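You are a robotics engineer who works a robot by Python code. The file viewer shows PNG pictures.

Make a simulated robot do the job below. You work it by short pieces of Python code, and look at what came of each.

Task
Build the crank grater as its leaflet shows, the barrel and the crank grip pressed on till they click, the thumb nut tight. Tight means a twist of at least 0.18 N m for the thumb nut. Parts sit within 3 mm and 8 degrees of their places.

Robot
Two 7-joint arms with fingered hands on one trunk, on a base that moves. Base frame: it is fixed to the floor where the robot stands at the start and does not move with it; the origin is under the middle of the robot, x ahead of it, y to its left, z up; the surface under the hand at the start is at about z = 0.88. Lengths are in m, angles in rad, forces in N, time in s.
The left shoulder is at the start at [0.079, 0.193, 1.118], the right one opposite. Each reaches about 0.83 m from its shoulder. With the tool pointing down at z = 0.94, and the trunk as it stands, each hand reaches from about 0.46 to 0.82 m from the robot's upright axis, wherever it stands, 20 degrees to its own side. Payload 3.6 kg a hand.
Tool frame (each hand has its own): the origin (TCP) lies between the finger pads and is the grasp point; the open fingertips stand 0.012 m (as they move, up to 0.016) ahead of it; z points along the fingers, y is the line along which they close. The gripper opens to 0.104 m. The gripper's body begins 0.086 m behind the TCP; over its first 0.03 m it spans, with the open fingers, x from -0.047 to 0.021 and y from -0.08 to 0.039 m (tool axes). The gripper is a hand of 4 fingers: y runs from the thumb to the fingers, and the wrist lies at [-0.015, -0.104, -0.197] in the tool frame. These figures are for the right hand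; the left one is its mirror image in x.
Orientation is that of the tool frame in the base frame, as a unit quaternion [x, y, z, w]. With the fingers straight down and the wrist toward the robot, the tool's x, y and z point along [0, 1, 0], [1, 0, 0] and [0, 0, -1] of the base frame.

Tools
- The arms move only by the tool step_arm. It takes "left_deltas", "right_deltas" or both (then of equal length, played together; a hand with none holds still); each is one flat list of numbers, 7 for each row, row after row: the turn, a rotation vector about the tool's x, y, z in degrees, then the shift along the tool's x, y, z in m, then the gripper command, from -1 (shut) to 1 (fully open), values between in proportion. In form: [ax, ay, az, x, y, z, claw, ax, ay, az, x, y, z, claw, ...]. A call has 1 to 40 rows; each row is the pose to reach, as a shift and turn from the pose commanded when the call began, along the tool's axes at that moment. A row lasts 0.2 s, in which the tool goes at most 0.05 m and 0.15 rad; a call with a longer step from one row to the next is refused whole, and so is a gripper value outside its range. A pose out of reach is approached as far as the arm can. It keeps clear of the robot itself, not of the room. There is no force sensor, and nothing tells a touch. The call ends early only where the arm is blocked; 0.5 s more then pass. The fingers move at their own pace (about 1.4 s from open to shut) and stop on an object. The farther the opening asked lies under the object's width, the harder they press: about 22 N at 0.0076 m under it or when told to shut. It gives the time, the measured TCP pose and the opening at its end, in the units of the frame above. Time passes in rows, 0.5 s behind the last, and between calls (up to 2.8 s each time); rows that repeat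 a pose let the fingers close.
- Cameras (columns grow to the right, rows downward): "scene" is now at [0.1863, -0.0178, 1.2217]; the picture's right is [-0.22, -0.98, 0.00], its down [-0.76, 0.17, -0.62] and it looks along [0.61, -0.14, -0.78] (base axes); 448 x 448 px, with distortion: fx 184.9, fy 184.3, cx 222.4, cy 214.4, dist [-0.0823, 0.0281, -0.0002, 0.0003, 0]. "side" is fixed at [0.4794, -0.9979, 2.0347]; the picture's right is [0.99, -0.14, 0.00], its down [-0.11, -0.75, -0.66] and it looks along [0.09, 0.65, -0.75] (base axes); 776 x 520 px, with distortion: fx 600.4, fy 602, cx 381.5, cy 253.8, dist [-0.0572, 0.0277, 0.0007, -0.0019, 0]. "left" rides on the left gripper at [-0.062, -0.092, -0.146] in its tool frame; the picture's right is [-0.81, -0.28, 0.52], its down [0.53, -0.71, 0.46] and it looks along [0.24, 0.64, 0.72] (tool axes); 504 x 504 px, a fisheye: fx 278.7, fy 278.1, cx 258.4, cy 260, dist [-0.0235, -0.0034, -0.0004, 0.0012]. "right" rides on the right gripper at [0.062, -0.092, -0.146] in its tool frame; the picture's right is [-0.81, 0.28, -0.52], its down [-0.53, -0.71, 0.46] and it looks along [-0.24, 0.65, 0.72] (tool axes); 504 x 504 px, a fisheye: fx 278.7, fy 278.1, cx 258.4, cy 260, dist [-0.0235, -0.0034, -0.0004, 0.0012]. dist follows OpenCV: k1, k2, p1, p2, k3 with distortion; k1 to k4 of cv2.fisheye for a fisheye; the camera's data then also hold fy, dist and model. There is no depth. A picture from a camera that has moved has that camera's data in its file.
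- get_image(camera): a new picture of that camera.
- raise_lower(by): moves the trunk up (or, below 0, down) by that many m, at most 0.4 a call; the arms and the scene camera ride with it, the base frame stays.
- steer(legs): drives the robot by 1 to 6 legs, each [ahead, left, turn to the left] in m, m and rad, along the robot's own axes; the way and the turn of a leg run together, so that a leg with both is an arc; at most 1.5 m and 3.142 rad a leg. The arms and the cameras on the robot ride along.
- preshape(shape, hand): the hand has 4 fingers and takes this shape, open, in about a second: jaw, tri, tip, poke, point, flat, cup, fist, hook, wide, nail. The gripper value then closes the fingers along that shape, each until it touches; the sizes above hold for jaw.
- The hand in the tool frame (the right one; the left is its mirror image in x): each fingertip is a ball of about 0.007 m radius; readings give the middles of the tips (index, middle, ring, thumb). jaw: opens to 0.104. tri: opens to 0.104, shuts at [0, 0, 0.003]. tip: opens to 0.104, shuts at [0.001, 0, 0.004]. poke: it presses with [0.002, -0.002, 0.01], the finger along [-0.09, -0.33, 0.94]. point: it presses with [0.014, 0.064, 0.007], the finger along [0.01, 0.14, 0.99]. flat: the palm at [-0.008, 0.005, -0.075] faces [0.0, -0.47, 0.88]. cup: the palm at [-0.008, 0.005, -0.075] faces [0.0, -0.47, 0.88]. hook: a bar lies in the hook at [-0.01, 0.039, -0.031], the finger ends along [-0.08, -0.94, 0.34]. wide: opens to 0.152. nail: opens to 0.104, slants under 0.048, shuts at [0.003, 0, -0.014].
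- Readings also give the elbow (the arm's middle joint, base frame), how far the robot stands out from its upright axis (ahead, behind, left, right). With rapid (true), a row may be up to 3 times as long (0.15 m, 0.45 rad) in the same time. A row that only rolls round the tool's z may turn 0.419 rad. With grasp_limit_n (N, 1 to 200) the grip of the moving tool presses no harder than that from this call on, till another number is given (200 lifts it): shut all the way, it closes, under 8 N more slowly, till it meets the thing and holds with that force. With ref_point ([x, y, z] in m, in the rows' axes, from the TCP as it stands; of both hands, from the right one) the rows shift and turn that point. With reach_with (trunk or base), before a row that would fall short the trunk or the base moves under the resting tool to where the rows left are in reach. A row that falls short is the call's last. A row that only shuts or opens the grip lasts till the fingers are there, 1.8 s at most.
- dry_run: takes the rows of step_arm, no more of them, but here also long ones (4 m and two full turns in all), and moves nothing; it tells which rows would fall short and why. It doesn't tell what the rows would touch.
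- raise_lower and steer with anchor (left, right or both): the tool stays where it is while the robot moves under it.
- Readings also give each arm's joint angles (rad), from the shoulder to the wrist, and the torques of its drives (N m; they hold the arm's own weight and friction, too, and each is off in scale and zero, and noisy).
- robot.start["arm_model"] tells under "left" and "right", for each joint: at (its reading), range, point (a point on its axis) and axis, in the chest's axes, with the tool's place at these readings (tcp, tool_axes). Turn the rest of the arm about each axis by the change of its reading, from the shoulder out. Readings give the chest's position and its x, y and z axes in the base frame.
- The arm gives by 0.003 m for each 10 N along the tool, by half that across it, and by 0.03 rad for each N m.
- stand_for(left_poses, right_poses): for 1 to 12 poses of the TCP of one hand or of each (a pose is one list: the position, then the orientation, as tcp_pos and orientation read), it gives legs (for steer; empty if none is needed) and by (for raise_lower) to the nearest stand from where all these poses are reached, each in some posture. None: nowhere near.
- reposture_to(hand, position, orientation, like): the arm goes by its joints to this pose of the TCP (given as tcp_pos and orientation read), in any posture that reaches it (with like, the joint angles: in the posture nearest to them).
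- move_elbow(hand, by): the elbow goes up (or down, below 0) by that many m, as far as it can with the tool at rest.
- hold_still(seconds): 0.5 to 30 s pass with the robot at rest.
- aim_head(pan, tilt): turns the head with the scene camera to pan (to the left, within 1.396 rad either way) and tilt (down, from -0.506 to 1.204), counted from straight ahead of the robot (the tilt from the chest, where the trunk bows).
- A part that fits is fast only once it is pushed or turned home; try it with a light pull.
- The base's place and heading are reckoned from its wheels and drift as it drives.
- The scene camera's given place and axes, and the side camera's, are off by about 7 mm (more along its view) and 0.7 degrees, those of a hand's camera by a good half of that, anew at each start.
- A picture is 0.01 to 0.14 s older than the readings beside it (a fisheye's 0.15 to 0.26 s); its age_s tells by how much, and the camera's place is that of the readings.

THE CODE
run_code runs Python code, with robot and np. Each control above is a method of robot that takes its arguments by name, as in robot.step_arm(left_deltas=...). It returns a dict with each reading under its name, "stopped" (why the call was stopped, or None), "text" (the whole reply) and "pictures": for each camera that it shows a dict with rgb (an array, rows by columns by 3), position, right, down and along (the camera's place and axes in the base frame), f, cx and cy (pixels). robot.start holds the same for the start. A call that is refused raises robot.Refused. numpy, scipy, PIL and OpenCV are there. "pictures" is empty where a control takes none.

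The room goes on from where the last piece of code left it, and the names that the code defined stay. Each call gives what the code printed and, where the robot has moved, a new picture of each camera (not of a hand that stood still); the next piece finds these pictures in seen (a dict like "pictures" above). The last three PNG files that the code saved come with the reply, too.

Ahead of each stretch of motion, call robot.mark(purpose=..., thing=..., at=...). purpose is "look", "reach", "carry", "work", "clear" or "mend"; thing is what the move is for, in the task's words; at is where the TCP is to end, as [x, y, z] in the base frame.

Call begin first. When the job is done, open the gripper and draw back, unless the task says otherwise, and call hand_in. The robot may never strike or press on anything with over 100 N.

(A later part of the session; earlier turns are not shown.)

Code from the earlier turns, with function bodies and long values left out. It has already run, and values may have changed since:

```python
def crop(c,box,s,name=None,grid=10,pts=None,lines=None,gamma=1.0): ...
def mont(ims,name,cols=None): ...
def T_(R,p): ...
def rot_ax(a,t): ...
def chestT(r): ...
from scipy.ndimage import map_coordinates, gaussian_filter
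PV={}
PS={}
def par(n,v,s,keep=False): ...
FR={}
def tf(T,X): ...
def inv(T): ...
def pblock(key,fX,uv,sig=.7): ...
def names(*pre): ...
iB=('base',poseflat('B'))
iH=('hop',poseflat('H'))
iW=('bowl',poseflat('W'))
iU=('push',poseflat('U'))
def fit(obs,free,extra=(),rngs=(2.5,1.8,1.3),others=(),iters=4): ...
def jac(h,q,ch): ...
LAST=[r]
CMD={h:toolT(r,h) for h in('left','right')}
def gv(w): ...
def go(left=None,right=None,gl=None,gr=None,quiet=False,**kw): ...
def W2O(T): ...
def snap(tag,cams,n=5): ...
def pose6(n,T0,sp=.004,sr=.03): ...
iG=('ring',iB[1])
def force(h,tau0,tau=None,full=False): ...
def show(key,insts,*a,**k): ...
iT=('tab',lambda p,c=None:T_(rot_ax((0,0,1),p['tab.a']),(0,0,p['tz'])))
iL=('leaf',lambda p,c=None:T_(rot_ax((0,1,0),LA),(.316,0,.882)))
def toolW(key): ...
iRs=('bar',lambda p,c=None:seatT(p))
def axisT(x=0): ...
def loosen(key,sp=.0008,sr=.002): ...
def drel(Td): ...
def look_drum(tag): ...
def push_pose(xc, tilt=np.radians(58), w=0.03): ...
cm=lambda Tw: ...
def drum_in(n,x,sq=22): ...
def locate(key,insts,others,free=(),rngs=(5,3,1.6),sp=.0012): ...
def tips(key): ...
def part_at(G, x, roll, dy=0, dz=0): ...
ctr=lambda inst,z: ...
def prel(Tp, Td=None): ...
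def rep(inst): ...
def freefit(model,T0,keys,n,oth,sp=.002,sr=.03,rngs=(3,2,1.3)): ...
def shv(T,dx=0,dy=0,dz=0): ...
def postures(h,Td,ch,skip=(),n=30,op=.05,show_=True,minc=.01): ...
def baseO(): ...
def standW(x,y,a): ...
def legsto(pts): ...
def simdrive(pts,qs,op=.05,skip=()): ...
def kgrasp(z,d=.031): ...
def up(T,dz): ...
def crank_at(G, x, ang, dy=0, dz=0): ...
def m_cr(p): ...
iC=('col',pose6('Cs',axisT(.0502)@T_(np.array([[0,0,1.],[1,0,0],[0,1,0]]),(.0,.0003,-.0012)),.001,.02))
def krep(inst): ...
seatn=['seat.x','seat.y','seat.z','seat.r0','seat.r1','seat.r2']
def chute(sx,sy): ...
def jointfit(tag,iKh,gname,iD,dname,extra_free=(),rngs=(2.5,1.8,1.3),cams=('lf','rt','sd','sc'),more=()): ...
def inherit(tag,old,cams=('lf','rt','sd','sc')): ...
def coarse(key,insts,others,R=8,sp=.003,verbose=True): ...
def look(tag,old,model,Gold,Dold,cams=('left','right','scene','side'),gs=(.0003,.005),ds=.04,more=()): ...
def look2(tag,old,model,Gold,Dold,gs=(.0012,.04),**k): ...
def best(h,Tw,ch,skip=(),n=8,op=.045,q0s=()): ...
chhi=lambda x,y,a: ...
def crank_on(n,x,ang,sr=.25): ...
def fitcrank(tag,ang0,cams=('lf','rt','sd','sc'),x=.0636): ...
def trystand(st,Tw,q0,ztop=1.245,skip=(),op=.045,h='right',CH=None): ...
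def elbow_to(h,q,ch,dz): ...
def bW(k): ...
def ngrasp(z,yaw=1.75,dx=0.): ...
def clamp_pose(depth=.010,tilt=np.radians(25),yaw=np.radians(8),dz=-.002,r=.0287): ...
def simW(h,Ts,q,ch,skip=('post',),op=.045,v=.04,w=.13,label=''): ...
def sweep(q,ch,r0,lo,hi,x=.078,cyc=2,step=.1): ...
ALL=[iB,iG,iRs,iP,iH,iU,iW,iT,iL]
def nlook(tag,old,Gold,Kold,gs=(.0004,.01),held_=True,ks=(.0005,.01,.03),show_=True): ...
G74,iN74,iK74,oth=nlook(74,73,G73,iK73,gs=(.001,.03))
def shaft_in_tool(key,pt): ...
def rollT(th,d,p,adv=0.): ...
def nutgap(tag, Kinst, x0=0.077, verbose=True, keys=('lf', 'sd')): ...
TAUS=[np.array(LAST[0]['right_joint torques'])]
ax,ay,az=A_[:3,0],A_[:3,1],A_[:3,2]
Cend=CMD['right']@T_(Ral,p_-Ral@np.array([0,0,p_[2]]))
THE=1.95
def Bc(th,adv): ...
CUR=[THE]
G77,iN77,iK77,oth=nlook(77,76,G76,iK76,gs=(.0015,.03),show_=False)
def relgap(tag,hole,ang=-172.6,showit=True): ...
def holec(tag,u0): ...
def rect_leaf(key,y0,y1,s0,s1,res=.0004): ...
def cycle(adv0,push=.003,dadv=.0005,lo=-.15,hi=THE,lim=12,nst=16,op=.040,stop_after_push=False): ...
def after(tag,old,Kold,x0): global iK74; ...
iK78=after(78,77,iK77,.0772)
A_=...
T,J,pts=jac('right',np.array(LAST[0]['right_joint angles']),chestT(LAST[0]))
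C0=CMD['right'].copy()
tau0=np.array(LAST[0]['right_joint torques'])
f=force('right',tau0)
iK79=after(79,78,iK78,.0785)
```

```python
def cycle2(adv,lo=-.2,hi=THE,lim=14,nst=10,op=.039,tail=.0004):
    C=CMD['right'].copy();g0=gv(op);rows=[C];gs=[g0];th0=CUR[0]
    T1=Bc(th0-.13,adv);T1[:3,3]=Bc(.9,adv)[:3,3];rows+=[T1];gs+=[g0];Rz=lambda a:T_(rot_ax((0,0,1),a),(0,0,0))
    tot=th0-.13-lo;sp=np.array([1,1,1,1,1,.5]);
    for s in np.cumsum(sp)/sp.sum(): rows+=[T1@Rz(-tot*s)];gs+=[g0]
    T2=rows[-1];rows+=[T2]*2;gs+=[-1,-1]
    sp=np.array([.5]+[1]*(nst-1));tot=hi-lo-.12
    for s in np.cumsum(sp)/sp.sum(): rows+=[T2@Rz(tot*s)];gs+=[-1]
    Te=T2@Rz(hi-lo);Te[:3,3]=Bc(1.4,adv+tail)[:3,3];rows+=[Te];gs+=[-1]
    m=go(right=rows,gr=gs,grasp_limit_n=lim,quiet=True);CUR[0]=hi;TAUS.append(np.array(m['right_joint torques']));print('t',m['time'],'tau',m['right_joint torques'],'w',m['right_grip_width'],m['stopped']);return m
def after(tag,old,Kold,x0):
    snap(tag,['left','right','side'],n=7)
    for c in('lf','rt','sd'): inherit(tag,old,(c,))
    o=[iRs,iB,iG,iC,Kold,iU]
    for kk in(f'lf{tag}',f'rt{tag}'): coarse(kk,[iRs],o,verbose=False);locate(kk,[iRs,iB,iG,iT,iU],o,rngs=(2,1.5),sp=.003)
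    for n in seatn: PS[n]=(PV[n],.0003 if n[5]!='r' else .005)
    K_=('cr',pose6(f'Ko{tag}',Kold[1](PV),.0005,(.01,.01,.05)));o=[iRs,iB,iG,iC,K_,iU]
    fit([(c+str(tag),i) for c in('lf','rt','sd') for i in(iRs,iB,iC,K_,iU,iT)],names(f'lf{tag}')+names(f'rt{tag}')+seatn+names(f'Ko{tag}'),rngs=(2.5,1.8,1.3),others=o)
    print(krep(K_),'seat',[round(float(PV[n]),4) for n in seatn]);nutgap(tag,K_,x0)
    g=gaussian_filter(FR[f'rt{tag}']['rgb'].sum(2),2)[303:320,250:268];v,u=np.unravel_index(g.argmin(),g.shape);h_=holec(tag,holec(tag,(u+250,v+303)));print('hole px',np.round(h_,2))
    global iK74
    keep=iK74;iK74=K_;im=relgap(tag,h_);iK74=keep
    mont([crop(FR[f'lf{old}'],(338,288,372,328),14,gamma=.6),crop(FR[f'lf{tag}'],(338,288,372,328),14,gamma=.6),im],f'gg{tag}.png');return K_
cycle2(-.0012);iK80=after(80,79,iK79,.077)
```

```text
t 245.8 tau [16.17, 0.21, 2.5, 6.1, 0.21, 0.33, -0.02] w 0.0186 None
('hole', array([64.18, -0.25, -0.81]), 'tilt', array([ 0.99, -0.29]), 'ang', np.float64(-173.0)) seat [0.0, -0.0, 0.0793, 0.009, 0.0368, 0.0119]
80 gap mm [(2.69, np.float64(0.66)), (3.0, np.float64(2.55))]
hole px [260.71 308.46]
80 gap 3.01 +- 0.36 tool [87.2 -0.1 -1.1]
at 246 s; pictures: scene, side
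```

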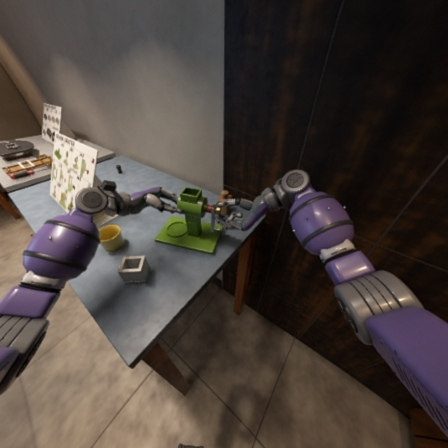

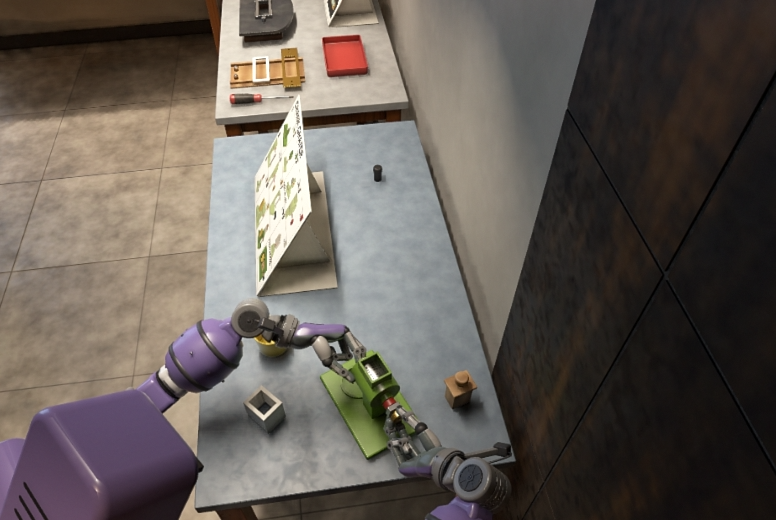

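View /workdir/runs/start0/gg80.png

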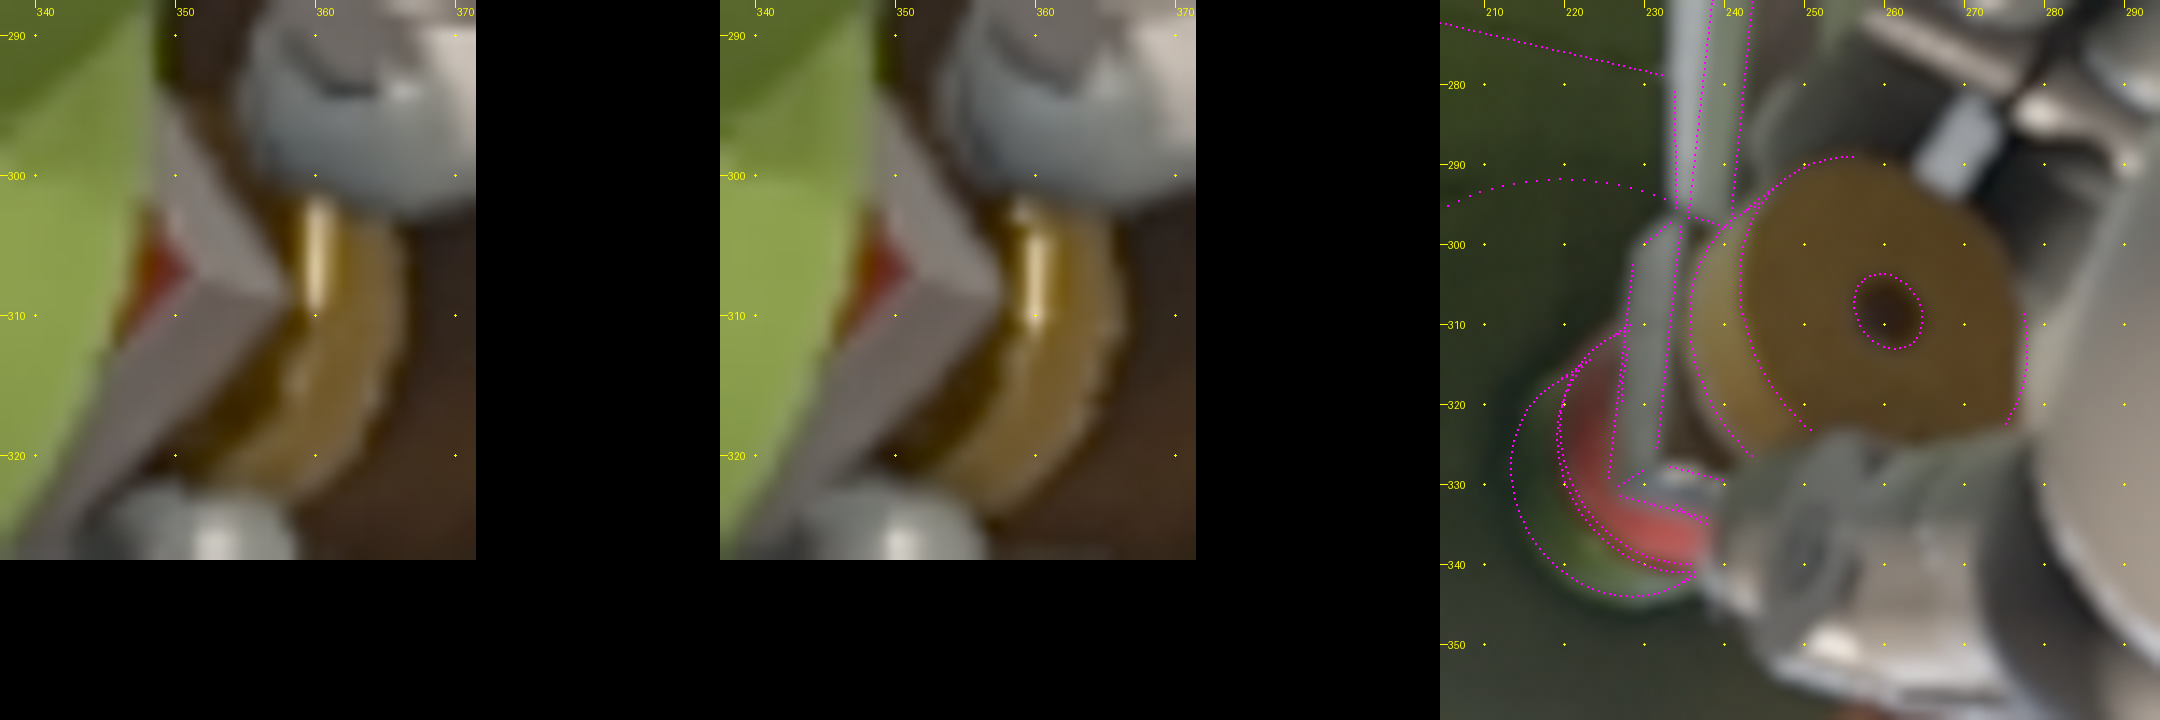

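```python
cycle2(-.0011);cycle2(-.0008);iK81=after(81,80,iK80,.0762)
```

```text
t 252.3 tau [17.45, -1.6, 2.25, 7.85, 1.04, 0.3, -0.12] w 0.0173 None
t 258.8 tau [16.36, -0.26, 1.95, 6.47, 0.33, 0.24, 0.03] w 0.0186 None
('hole', array([64.16,  0.21, -1.07]), 'tilt', array([ 1.02, -0.42]), 'ang', np.float64(-171.9)) seat [-0.0, 0.0001, 0.0795, 0.0118, 0.0363, 0.0143]
81 gap mm [(2.99, np.float64(0.65)), (1.8, np.float64(2.34))]
hole px [260.73 309.35]
81 gap 2.57 +- 0.39 tool [87.4  0.6 -1.9]
at 259 s; pictures: scene, side
```

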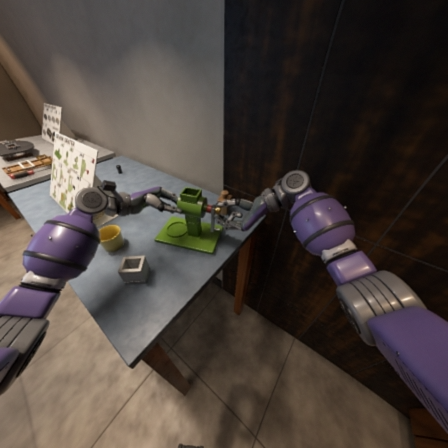

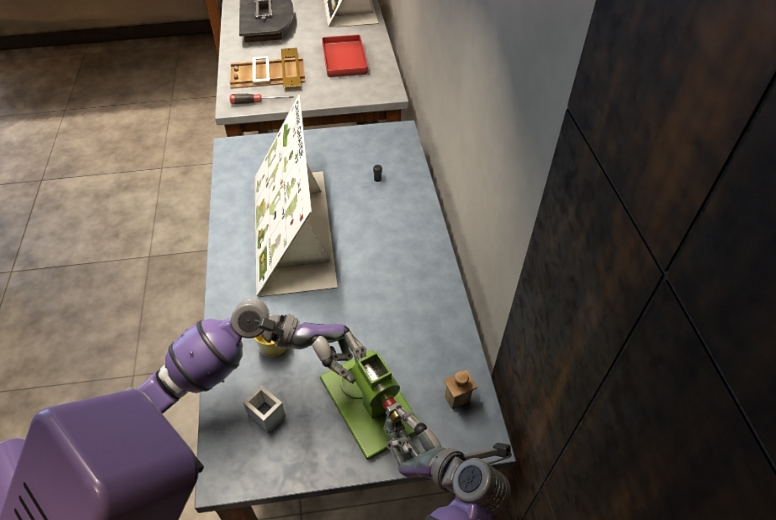

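View /workdir/runs/start0/gg81.png

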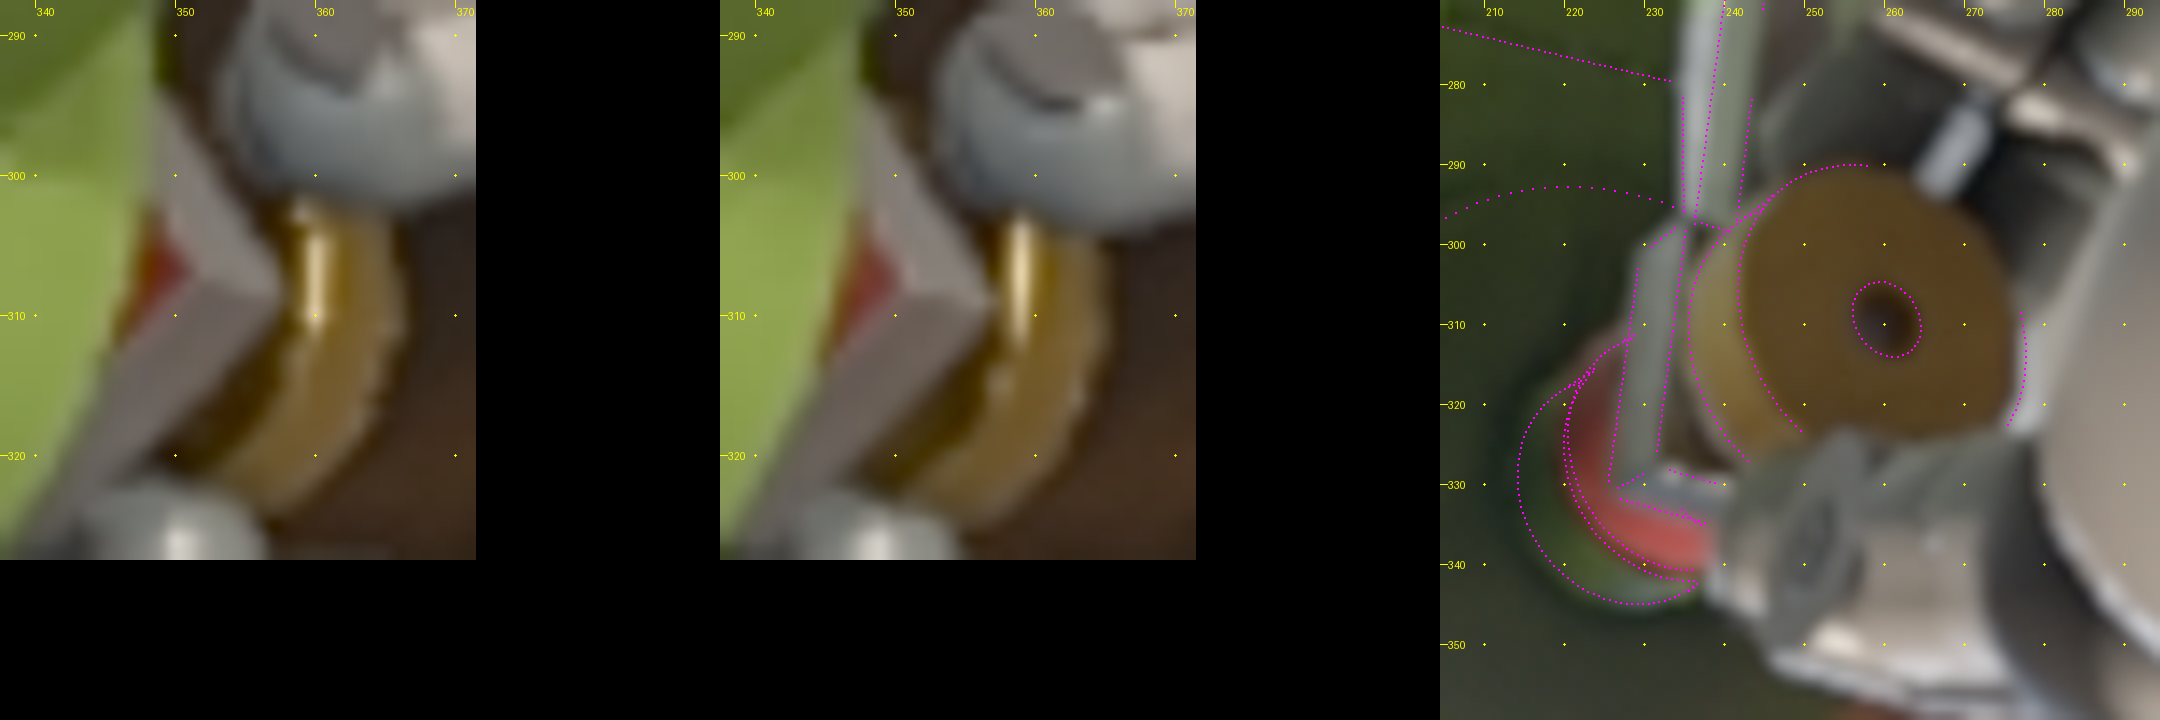

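```python
ADV=-.0008
for i in range(3):
    ADV+=.0002;m=cycle2(ADV)
    if m['stopped'] or m['right_joint torques'][6]>.12: break
iK82=after(82,81,iK81,.0755)
```

```text
t 265.1 tau [17.13, -0.03, 2.69, 5.91, 0.37, -0.1, -0.05] w 0.0191 None
t 271.9 tau [18.52, -0.61, 2.93, 7.0, 1.0, 0.25, -0.19] w 0.0184 None
t 278.8 tau [18.52, -0.55, 2.94, 6.71, 0.75, 0.37, -0.09] w 0.0183 None
('hole', array([64.49,  0.09, -0.83]), 'tilt', array([ 1.06, -0.44]), 'ang', np.float64(-172.4)) seat [-0.0, -0.0, 0.0794, 0.0203, 0.0352, 0.0106]
82 gap mm [(1.37, np.float64(0.68)), (1.02, np.float64(1.64))]
hole px [262.78 310.28]
82 gap 2.65 +- 0.44 tool [86.7  0.9 -2.1]
at 279 s; pictures: scene, side
```

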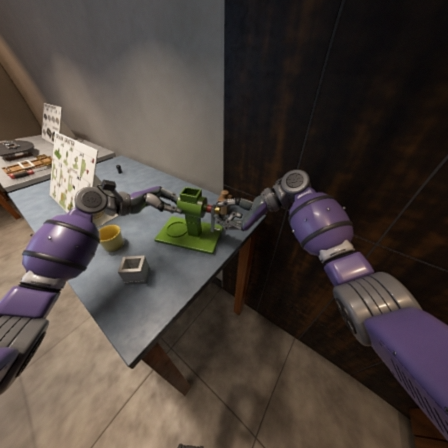

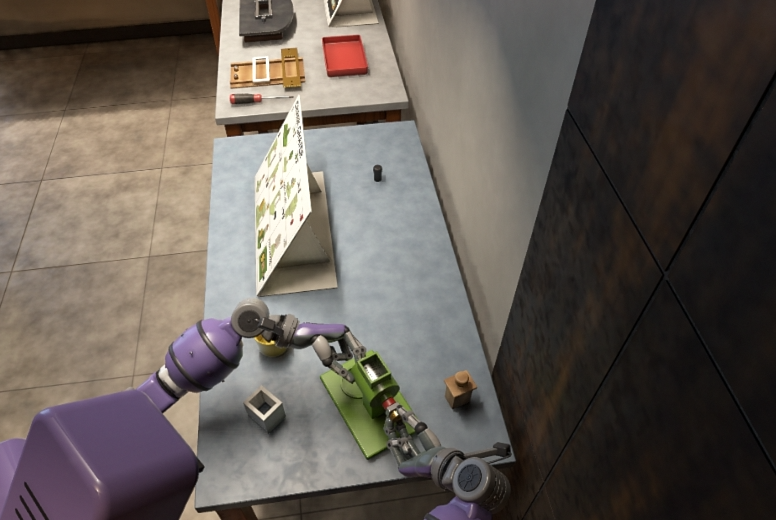

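View /workdir/runs/start0/gg82.png

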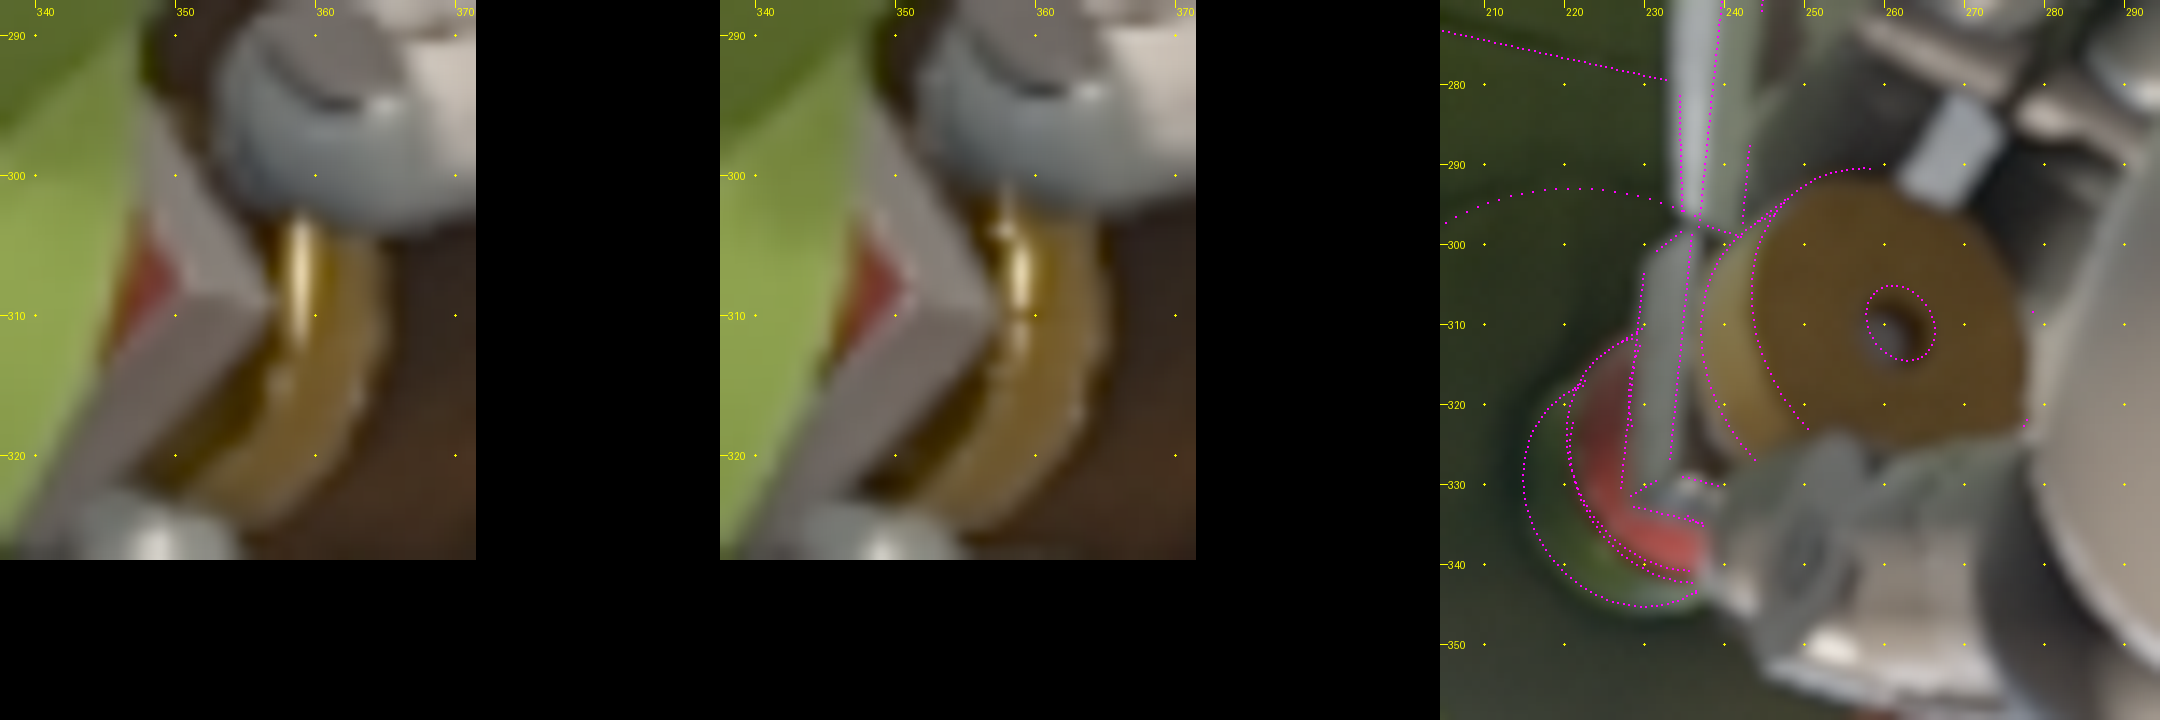

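```python
for i in range(2):
    ADV+=.0002;m=cycle2(ADV)
    if m['stopped'] or m['right_joint torques'][6]>.12: break
def holec(tag,u0): return (261.5,309.5)
_pb=pblock
def relgap(tag,hole,ang=-172.6,showit=True):
    k='rt'+str(tag);fr=FR[k];old=fr['mask']
    fr['mask']=[[(236,340),(240,329),(252,323),(278,323),(280,280),(330,280),(330,380),(245,372)],[(243,292),(244,272),(262,250),(300,250),(300,308),(277,305),(268,293),(255,286)]]
    Tk=iK74[1](PV);iKf=('cr',lambda p,c=None:Tk);par('gap',.001,.003);PV['gap']=.001
    for a in 'xy': par('gl'+a,0,.0002);PV['gl'+a]=0
    iNf=('nut',lambda p,c=None:Tk@T_(np.eye(3),(p['glx']+.0002,p['gly'],p['cr.hh']+p['gap'])));o=[iRs,iC,iKf,iNf,iB]
    loosen(k,.004,.003)
    sg,M=fit([(k,i) for i in(iRs,iC,iKf,iNf,iB,iT,iU)],names(k)+['gap','glx','gly'],rngs=(2.5,1.6,1.2),others=o)
    print(tag,'gap',round(PV['gap']*1e3,2),'+-',round(sg['gap']*1e3,2),'tool',((inv(axisT())@toolW(k))[:3,3]*1e3).round(1));im=show(k,[iKf,iNf,iC,iRs],(205,270,295,360),8,others=o,gamma=.6);fr['mask']=old;return im
iK83=after(83,82,iK82,.0748)
```

```text
t 285.3 tau [17.68, -0.3, 2.57, 6.01, 0.39, 0.23, -0.05] w 0.019 None
t 292.3 tau [18.14, -0.52, 2.89, 7.15, 0.89, 0.07, -0.1] w 0.0203 None
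('hole', array([64.17, -0.36, -0.92]), 'tilt', array([ 0.96, -0.55]), 'ang', np.float64(-171.0)) seat [-0.0001, 0.0003, 0.0796, 0.0193, 0.0398, 0.0093]
83 gap mm [(2.12, np.float64(0.6)), (0.5, np.float64(1.5))]
hole px [261.5 309.5]
83 gap 1.0 +- 0.47 tool [85.7  2.3 -2.5]
at 292 s; pictures: scene, side
```

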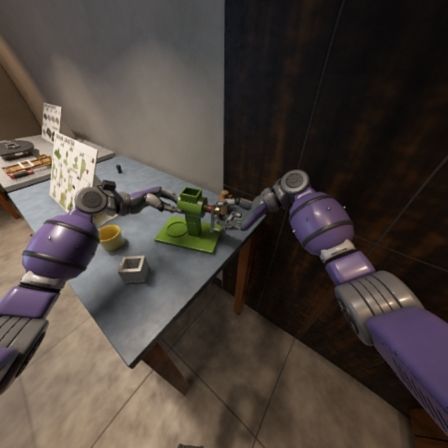

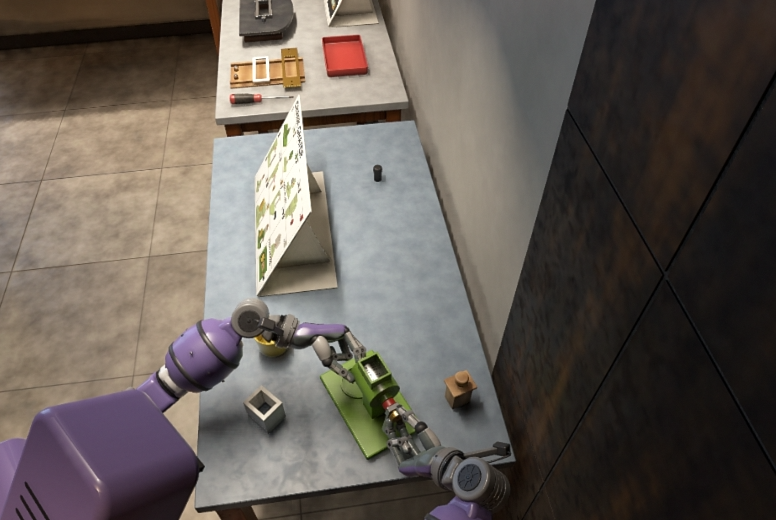

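View /workdir/runs/start0/gg83.png

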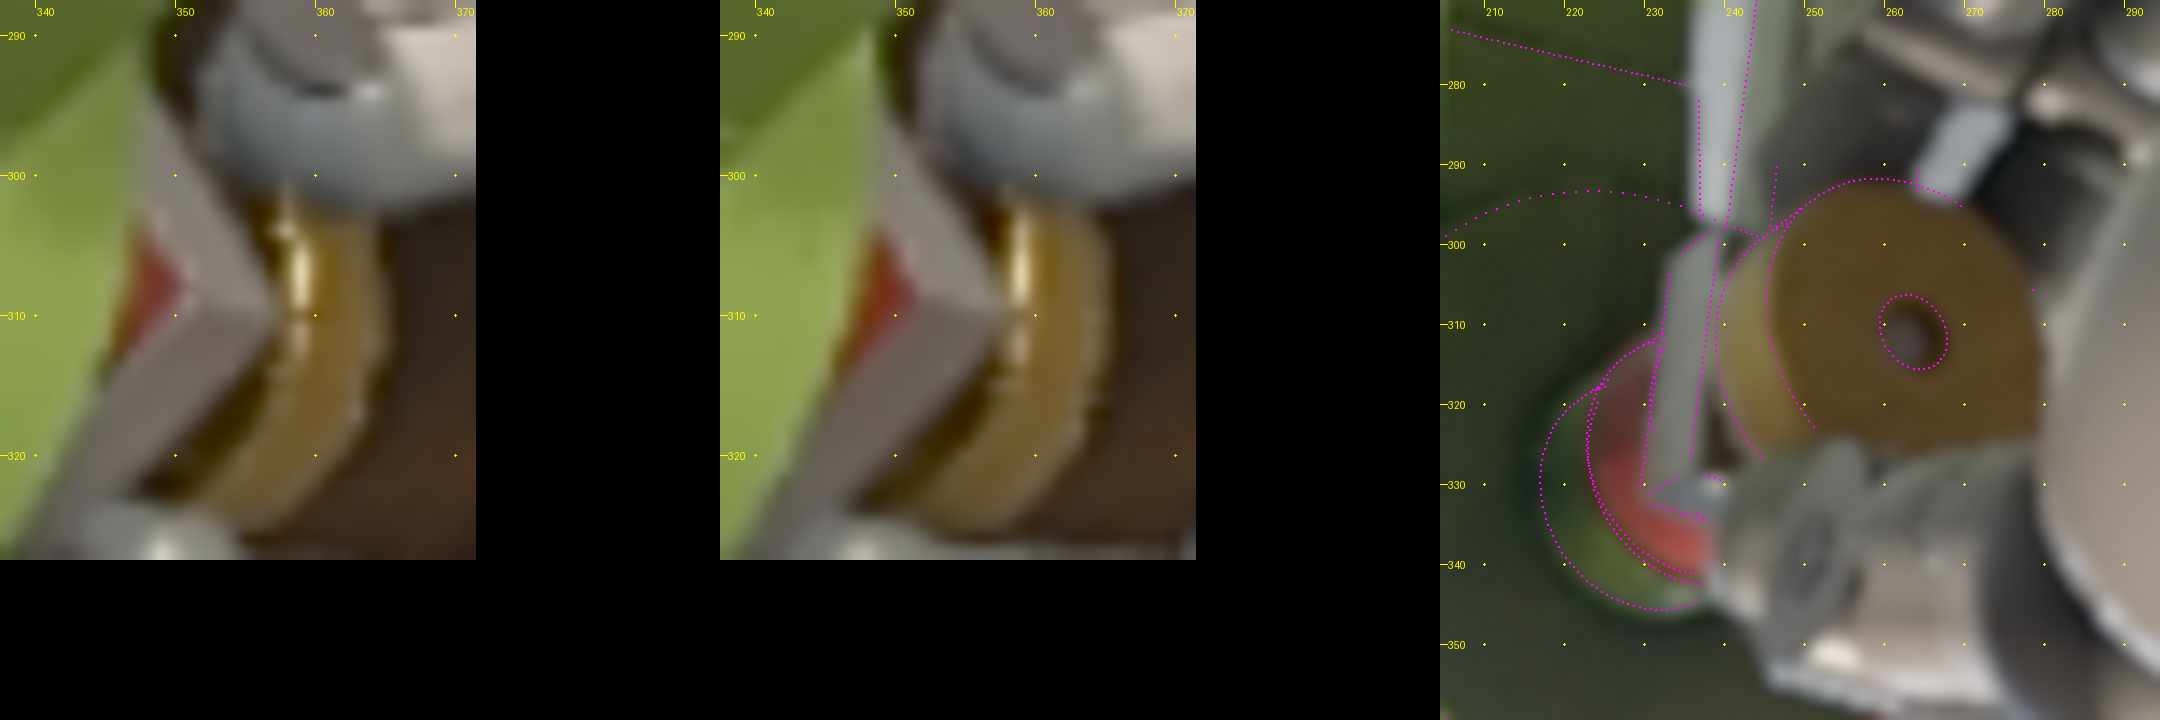

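```python
for t_ in(77,78,80,81,82,83):
    fr=FR[f'rt{t_}'];rd=fr['read'];print(t_,rd['robot x, y, heading'],rd['chest position'],'meas',(tf(inv(A:=W2O(axisT())),fr['tool']['right'][:3,3])*1e3).round(1),'seen',((inv(axisT())@toolW(f'rt{t_}'))[:3,3]*1e3).round(1),'left seen',((inv(axisT())@toolW(f'lf{t_}'))[:3,3]*1e3).round(1),rd['left_joint torques'])
print('cmd',(tf(inv(A),CMD['right'][:3,3])*1e3).round(1))
snap(83,['scene'],n=7);inherit(83,76,('sc',));locate('sc83',[iB,iT,iH,iW,iL,iU],ALL);print([round(PV[n]*1e3,1) for n in names('sc83')],[round(PV[n]*1e3,1) for n in names('sc76')])
d=np.abs(FR['sd83']['rgb']-FR['sd69']['rgb']).sum(2);mont([crop(np.dstack([d*2]*3),(300,330,450,470),6),crop(FR['sd83'],(300,330,450,470),6)],'df83.png')
```

```text
77 [0.1011, -0.8647, 0.503] [0.1343, -0.8469, 1.2275] meas [83.2  2.7 -0.5] seen [85.4  1.6 -1.2] left seen [-26.6 -26.5  -0.9] [13.55, 6.96, 5.62, 6.38, 1.11, 0.72, -0.07]
78 [0.1011, -0.8647, 0.503] [0.1343, -0.8469, 1.2278] meas [87.5  1.2  1.3] seen [88.   0.9 -0.5] left seen [-26.2 -26.9  -1.1] [14.04, 6.71, 4.54, 6.66, 1.21, 0.63, -0.03]
80 [0.1011, -0.8647, 0.503] [0.1347, -0.8471, 1.2285] meas [85.2  1.5 -0.5] seen [87.2  0.4 -1.1] left seen [-26.3 -26.8  -1.4] [13.66, 6.98, 5.62, 6.45, 1.2, 0.7, -0.05]
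81 [0.1011, -0.8647, 0.503] [0.1348, -0.8474, 1.2286] meas [84.8  1.2  0.1] seen [87.3  1.3 -1.8] left seen [-26.2 -26.8  -0.5] [12.49, 7.61, 4.94, 5.63, 0.91, 0.41, -0.13]
82 [0.1011, -0.8647, 0.503] [0.1355, -0.8458, 1.2287] meas [82.9  1.9 -0.9] seen [86.5  0.7 -1.9] left seen [-26.3 -26.8  -0.5] [12.7, 6.64, 5.03, 6.17, 1.08, 0.56, -0.07]
83 [0.1011, -0.8648, 0.503] [0.1357, -0.8455, 1.2285] meas [84.2  1.8 -1.2] seen [85.7  2.3 -2.5] left seen [-26.7 -26.8  -1.1] [13.13, 7.53, 5.67, 5.73, 0.99, 0.85, -0.16]
cmd [83.8  1.8  1.8]
[np.float64(-0.0), np.float64(-0.8), np.float64(-0.1), np.float64(1.0), np.float64(0.4), np.float64(-0.7)] [np.float64(-0.3), np.float64(-0.5), np.float64(-0.1), np.float64(0.6), np.float64(0.3), np.float64(-0.2)]
at 292 s; pictures: df83.png
```

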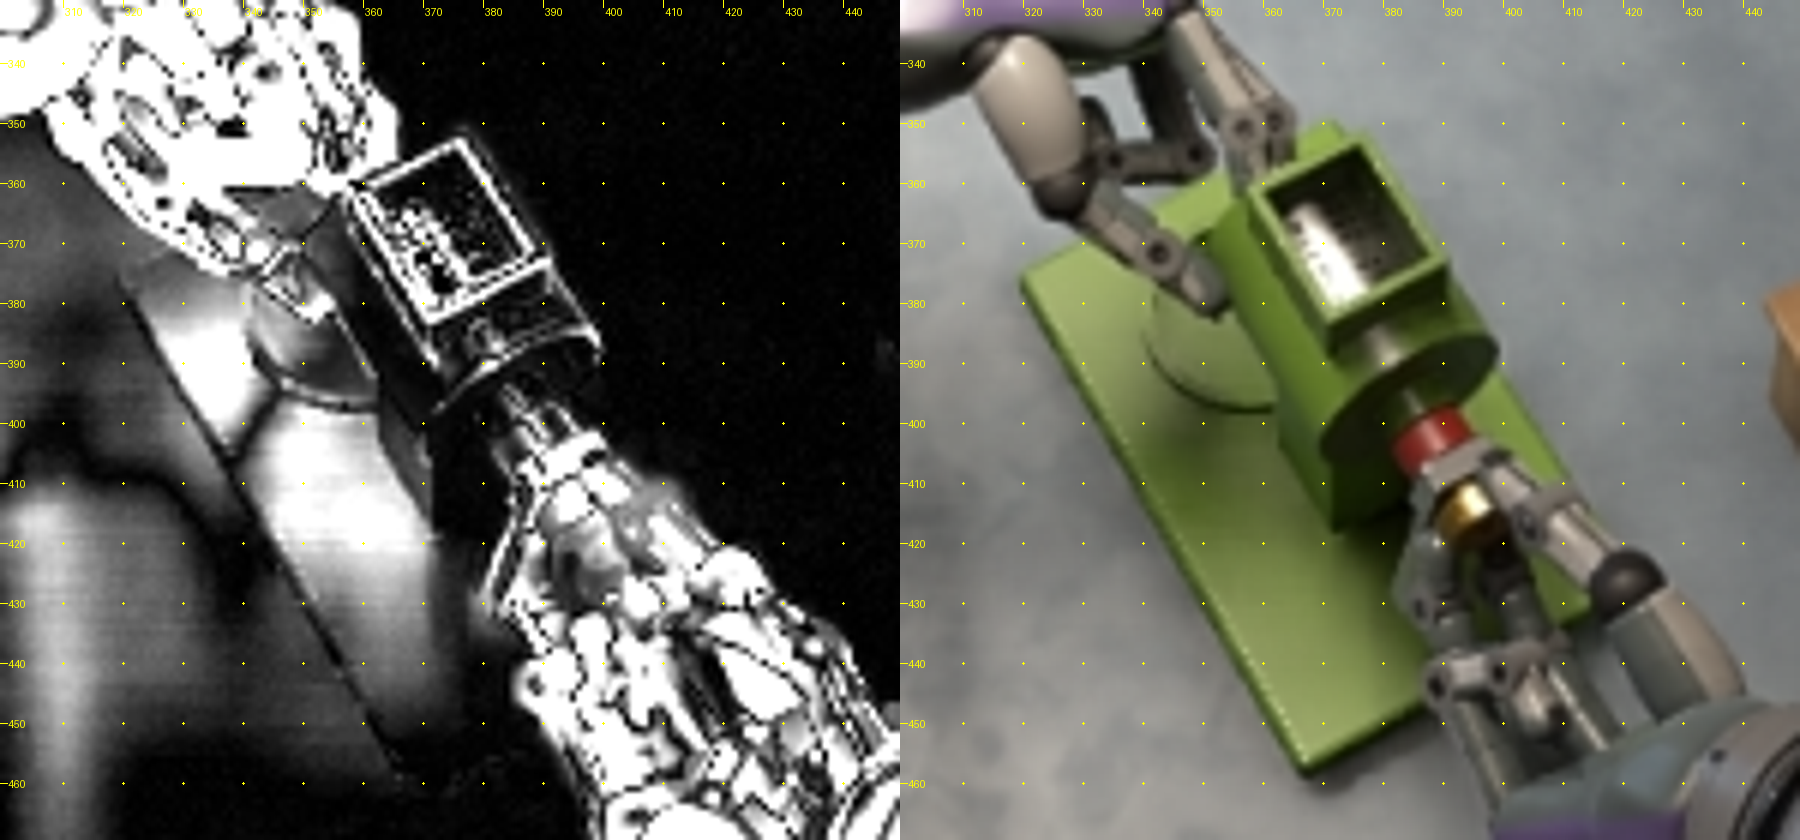

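```python
Cend=shv(Cend,0,-.001,.0006);ADV=-.0002
for i in range(2):
    m=cycle2(ADV)
    if m['stopped'] or m['right_joint torques'][6]>.08: break
iK84=after(84,83,iK83,.0742)
```

```text
t 299.2 tau [17.0, -1.13, 1.92, 7.96, 1.52, -1.47, -0.17] w 0.0191 None
t 305.9 tau [16.39, -1.62, 1.48, 6.84, 1.25, -1.36, -0.1] w 0.0188 None
('hole', array([64.57,  0.53, -0.79]), 'tilt', array([ 1.52, -0.56]), 'ang', np.float64(-170.0)) seat [-0.0002, 0.0, 0.0795, 0.0256, 0.0389, -0.002]
84 gap mm [(1.16, np.float64(0.67)), (-0.88, np.float64(1.05))]
hole px [261.5 309.5]
84 gap 2.01 +- 0.52 tool [86.3  2.8 -1.4]
at 306 s; pictures: scene, side
```

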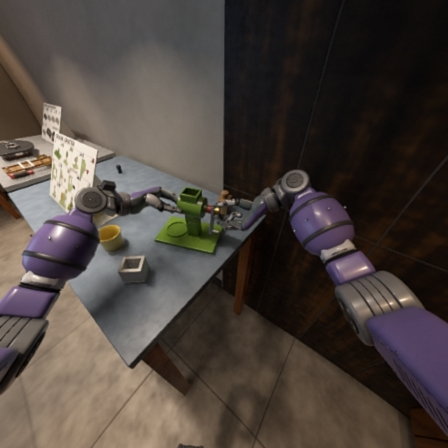

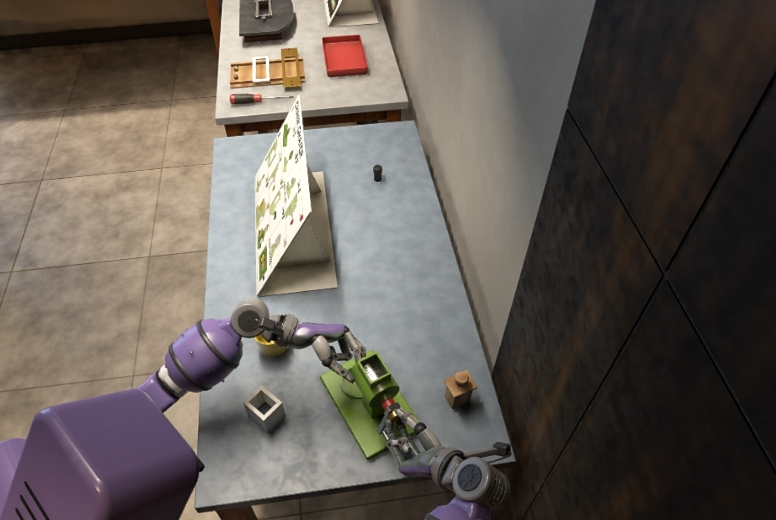

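View /workdir/runs/start0/gg84.png

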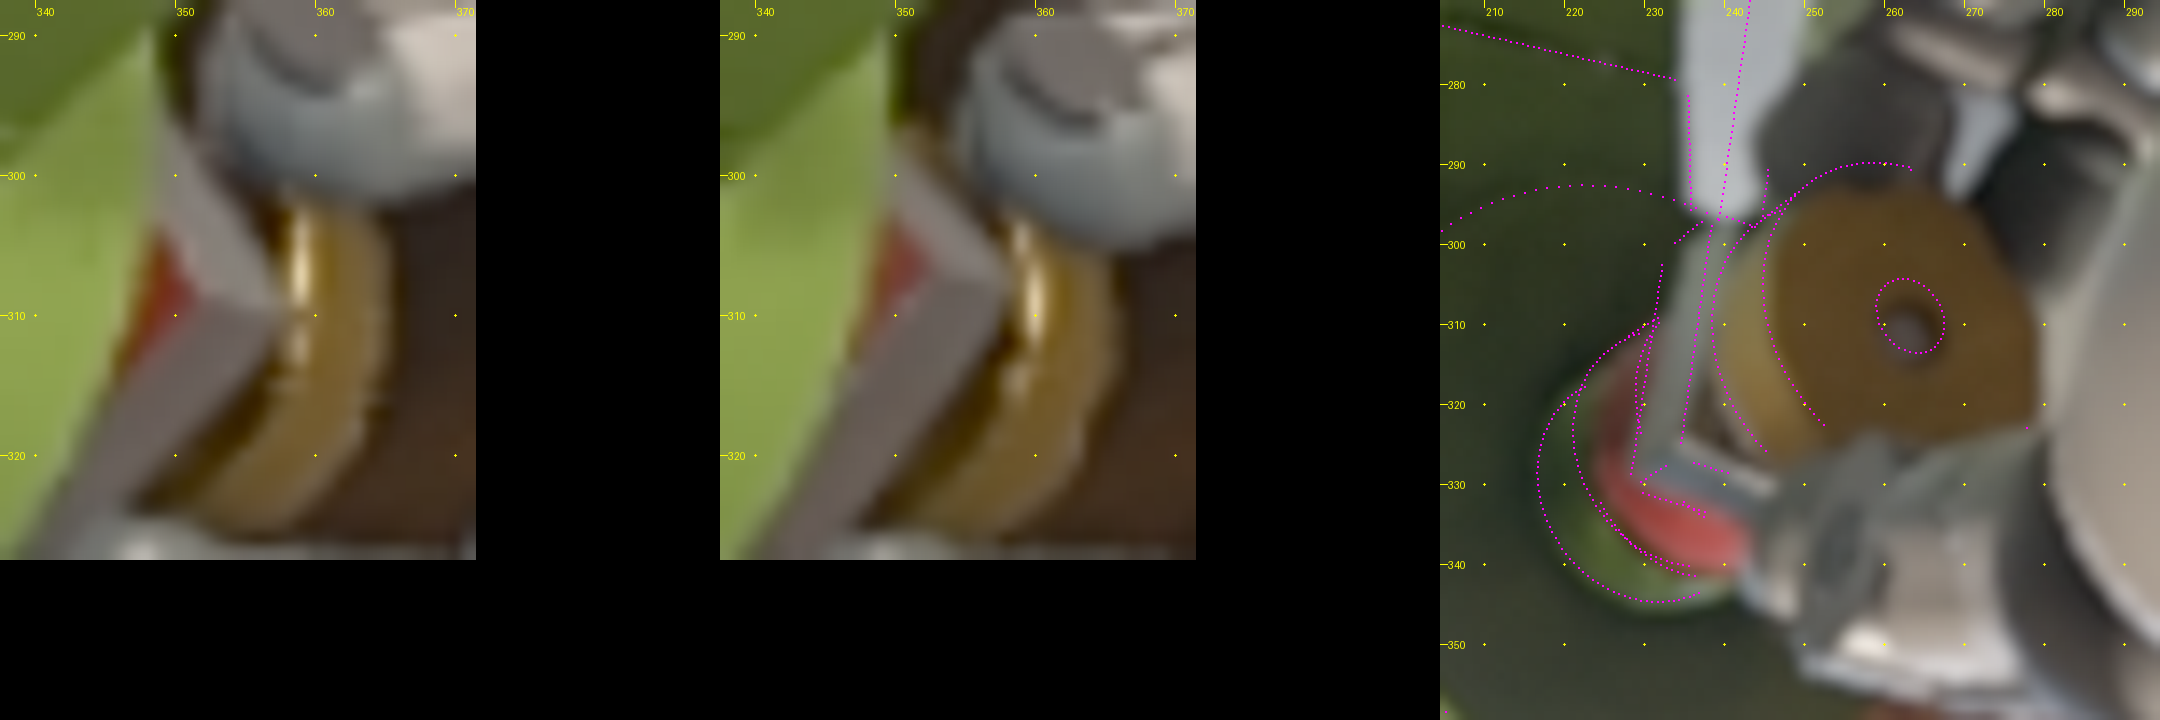

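```python
snap(84,['scene'],n=7);inherit(84,83,('sc',))
iK84=fitcrank(84,np.radians(205))
for t in TAUS[-6:]:
    f=force('right',np.mean(TAUS[:-2],0),t);print((A_.T@f[:3]).round(1),(A_.T@f[3:]).round(2))
print(LAST[0]['right_fingertips'],LAST[0]['left_fingertips'],LAST[0]['left_joint torques'],LAST[0]['left_grip_width'])
mont([crop(FR['sd83'],(335,345,425,445),8),crop(FR['sd84'],(335,345,425,445),8),crop(FR['lf83'],(215,205,385,380),4.4,gamma=.7),crop(FR['lf84'],(215,205,385,380),4.4,gamma=.7)],'cmp84.png',2)
crop(FR['rt84'],(130,170,350,420),5,'rt84.png',gamma=.7)
```

```text
('hole', array([63.55, -0.64, -0.64]), 'tilt', array([ 1.06, -0.09]), 'ang', np.float64(-162.4))
[ 1.  -0.2  2.1] [0.01 0.04 0.08]
[0.5 0.8 1.6] [-0.02 -0.07  0.08]
[ 0.5  1.2 -0.2] [-0.04 -0.08  0.12]
[ 1.4 -1.   2. ] [-0.01 -0.07 -0.01]
[ 4.3 -8.2  3.1] [-0.07 -0.19 -0.09]
[ 2.5 -6.6  0.9] [-0.18 -0.12  0.05]
[[0.0095, 0.0152, 0.0045], [-0.0101, 0.0171, 0.0026], [-0.025, -0.004, -0.0664], [-0.0026, -0.0171, 0.0027]] [[-0.0105, 0.008, 0.0035], [0.0081, 0.01, 0.0022], [0.0244, -0.0042, -0.0657], [-0.0002, -0.0077, 0.0017]] [13.75, 6.25, 4.68, 5.82, 0.99, 0.79, -0.15] 0.0041
at 306 s; pictures: cmp84.png, rt84.png
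```

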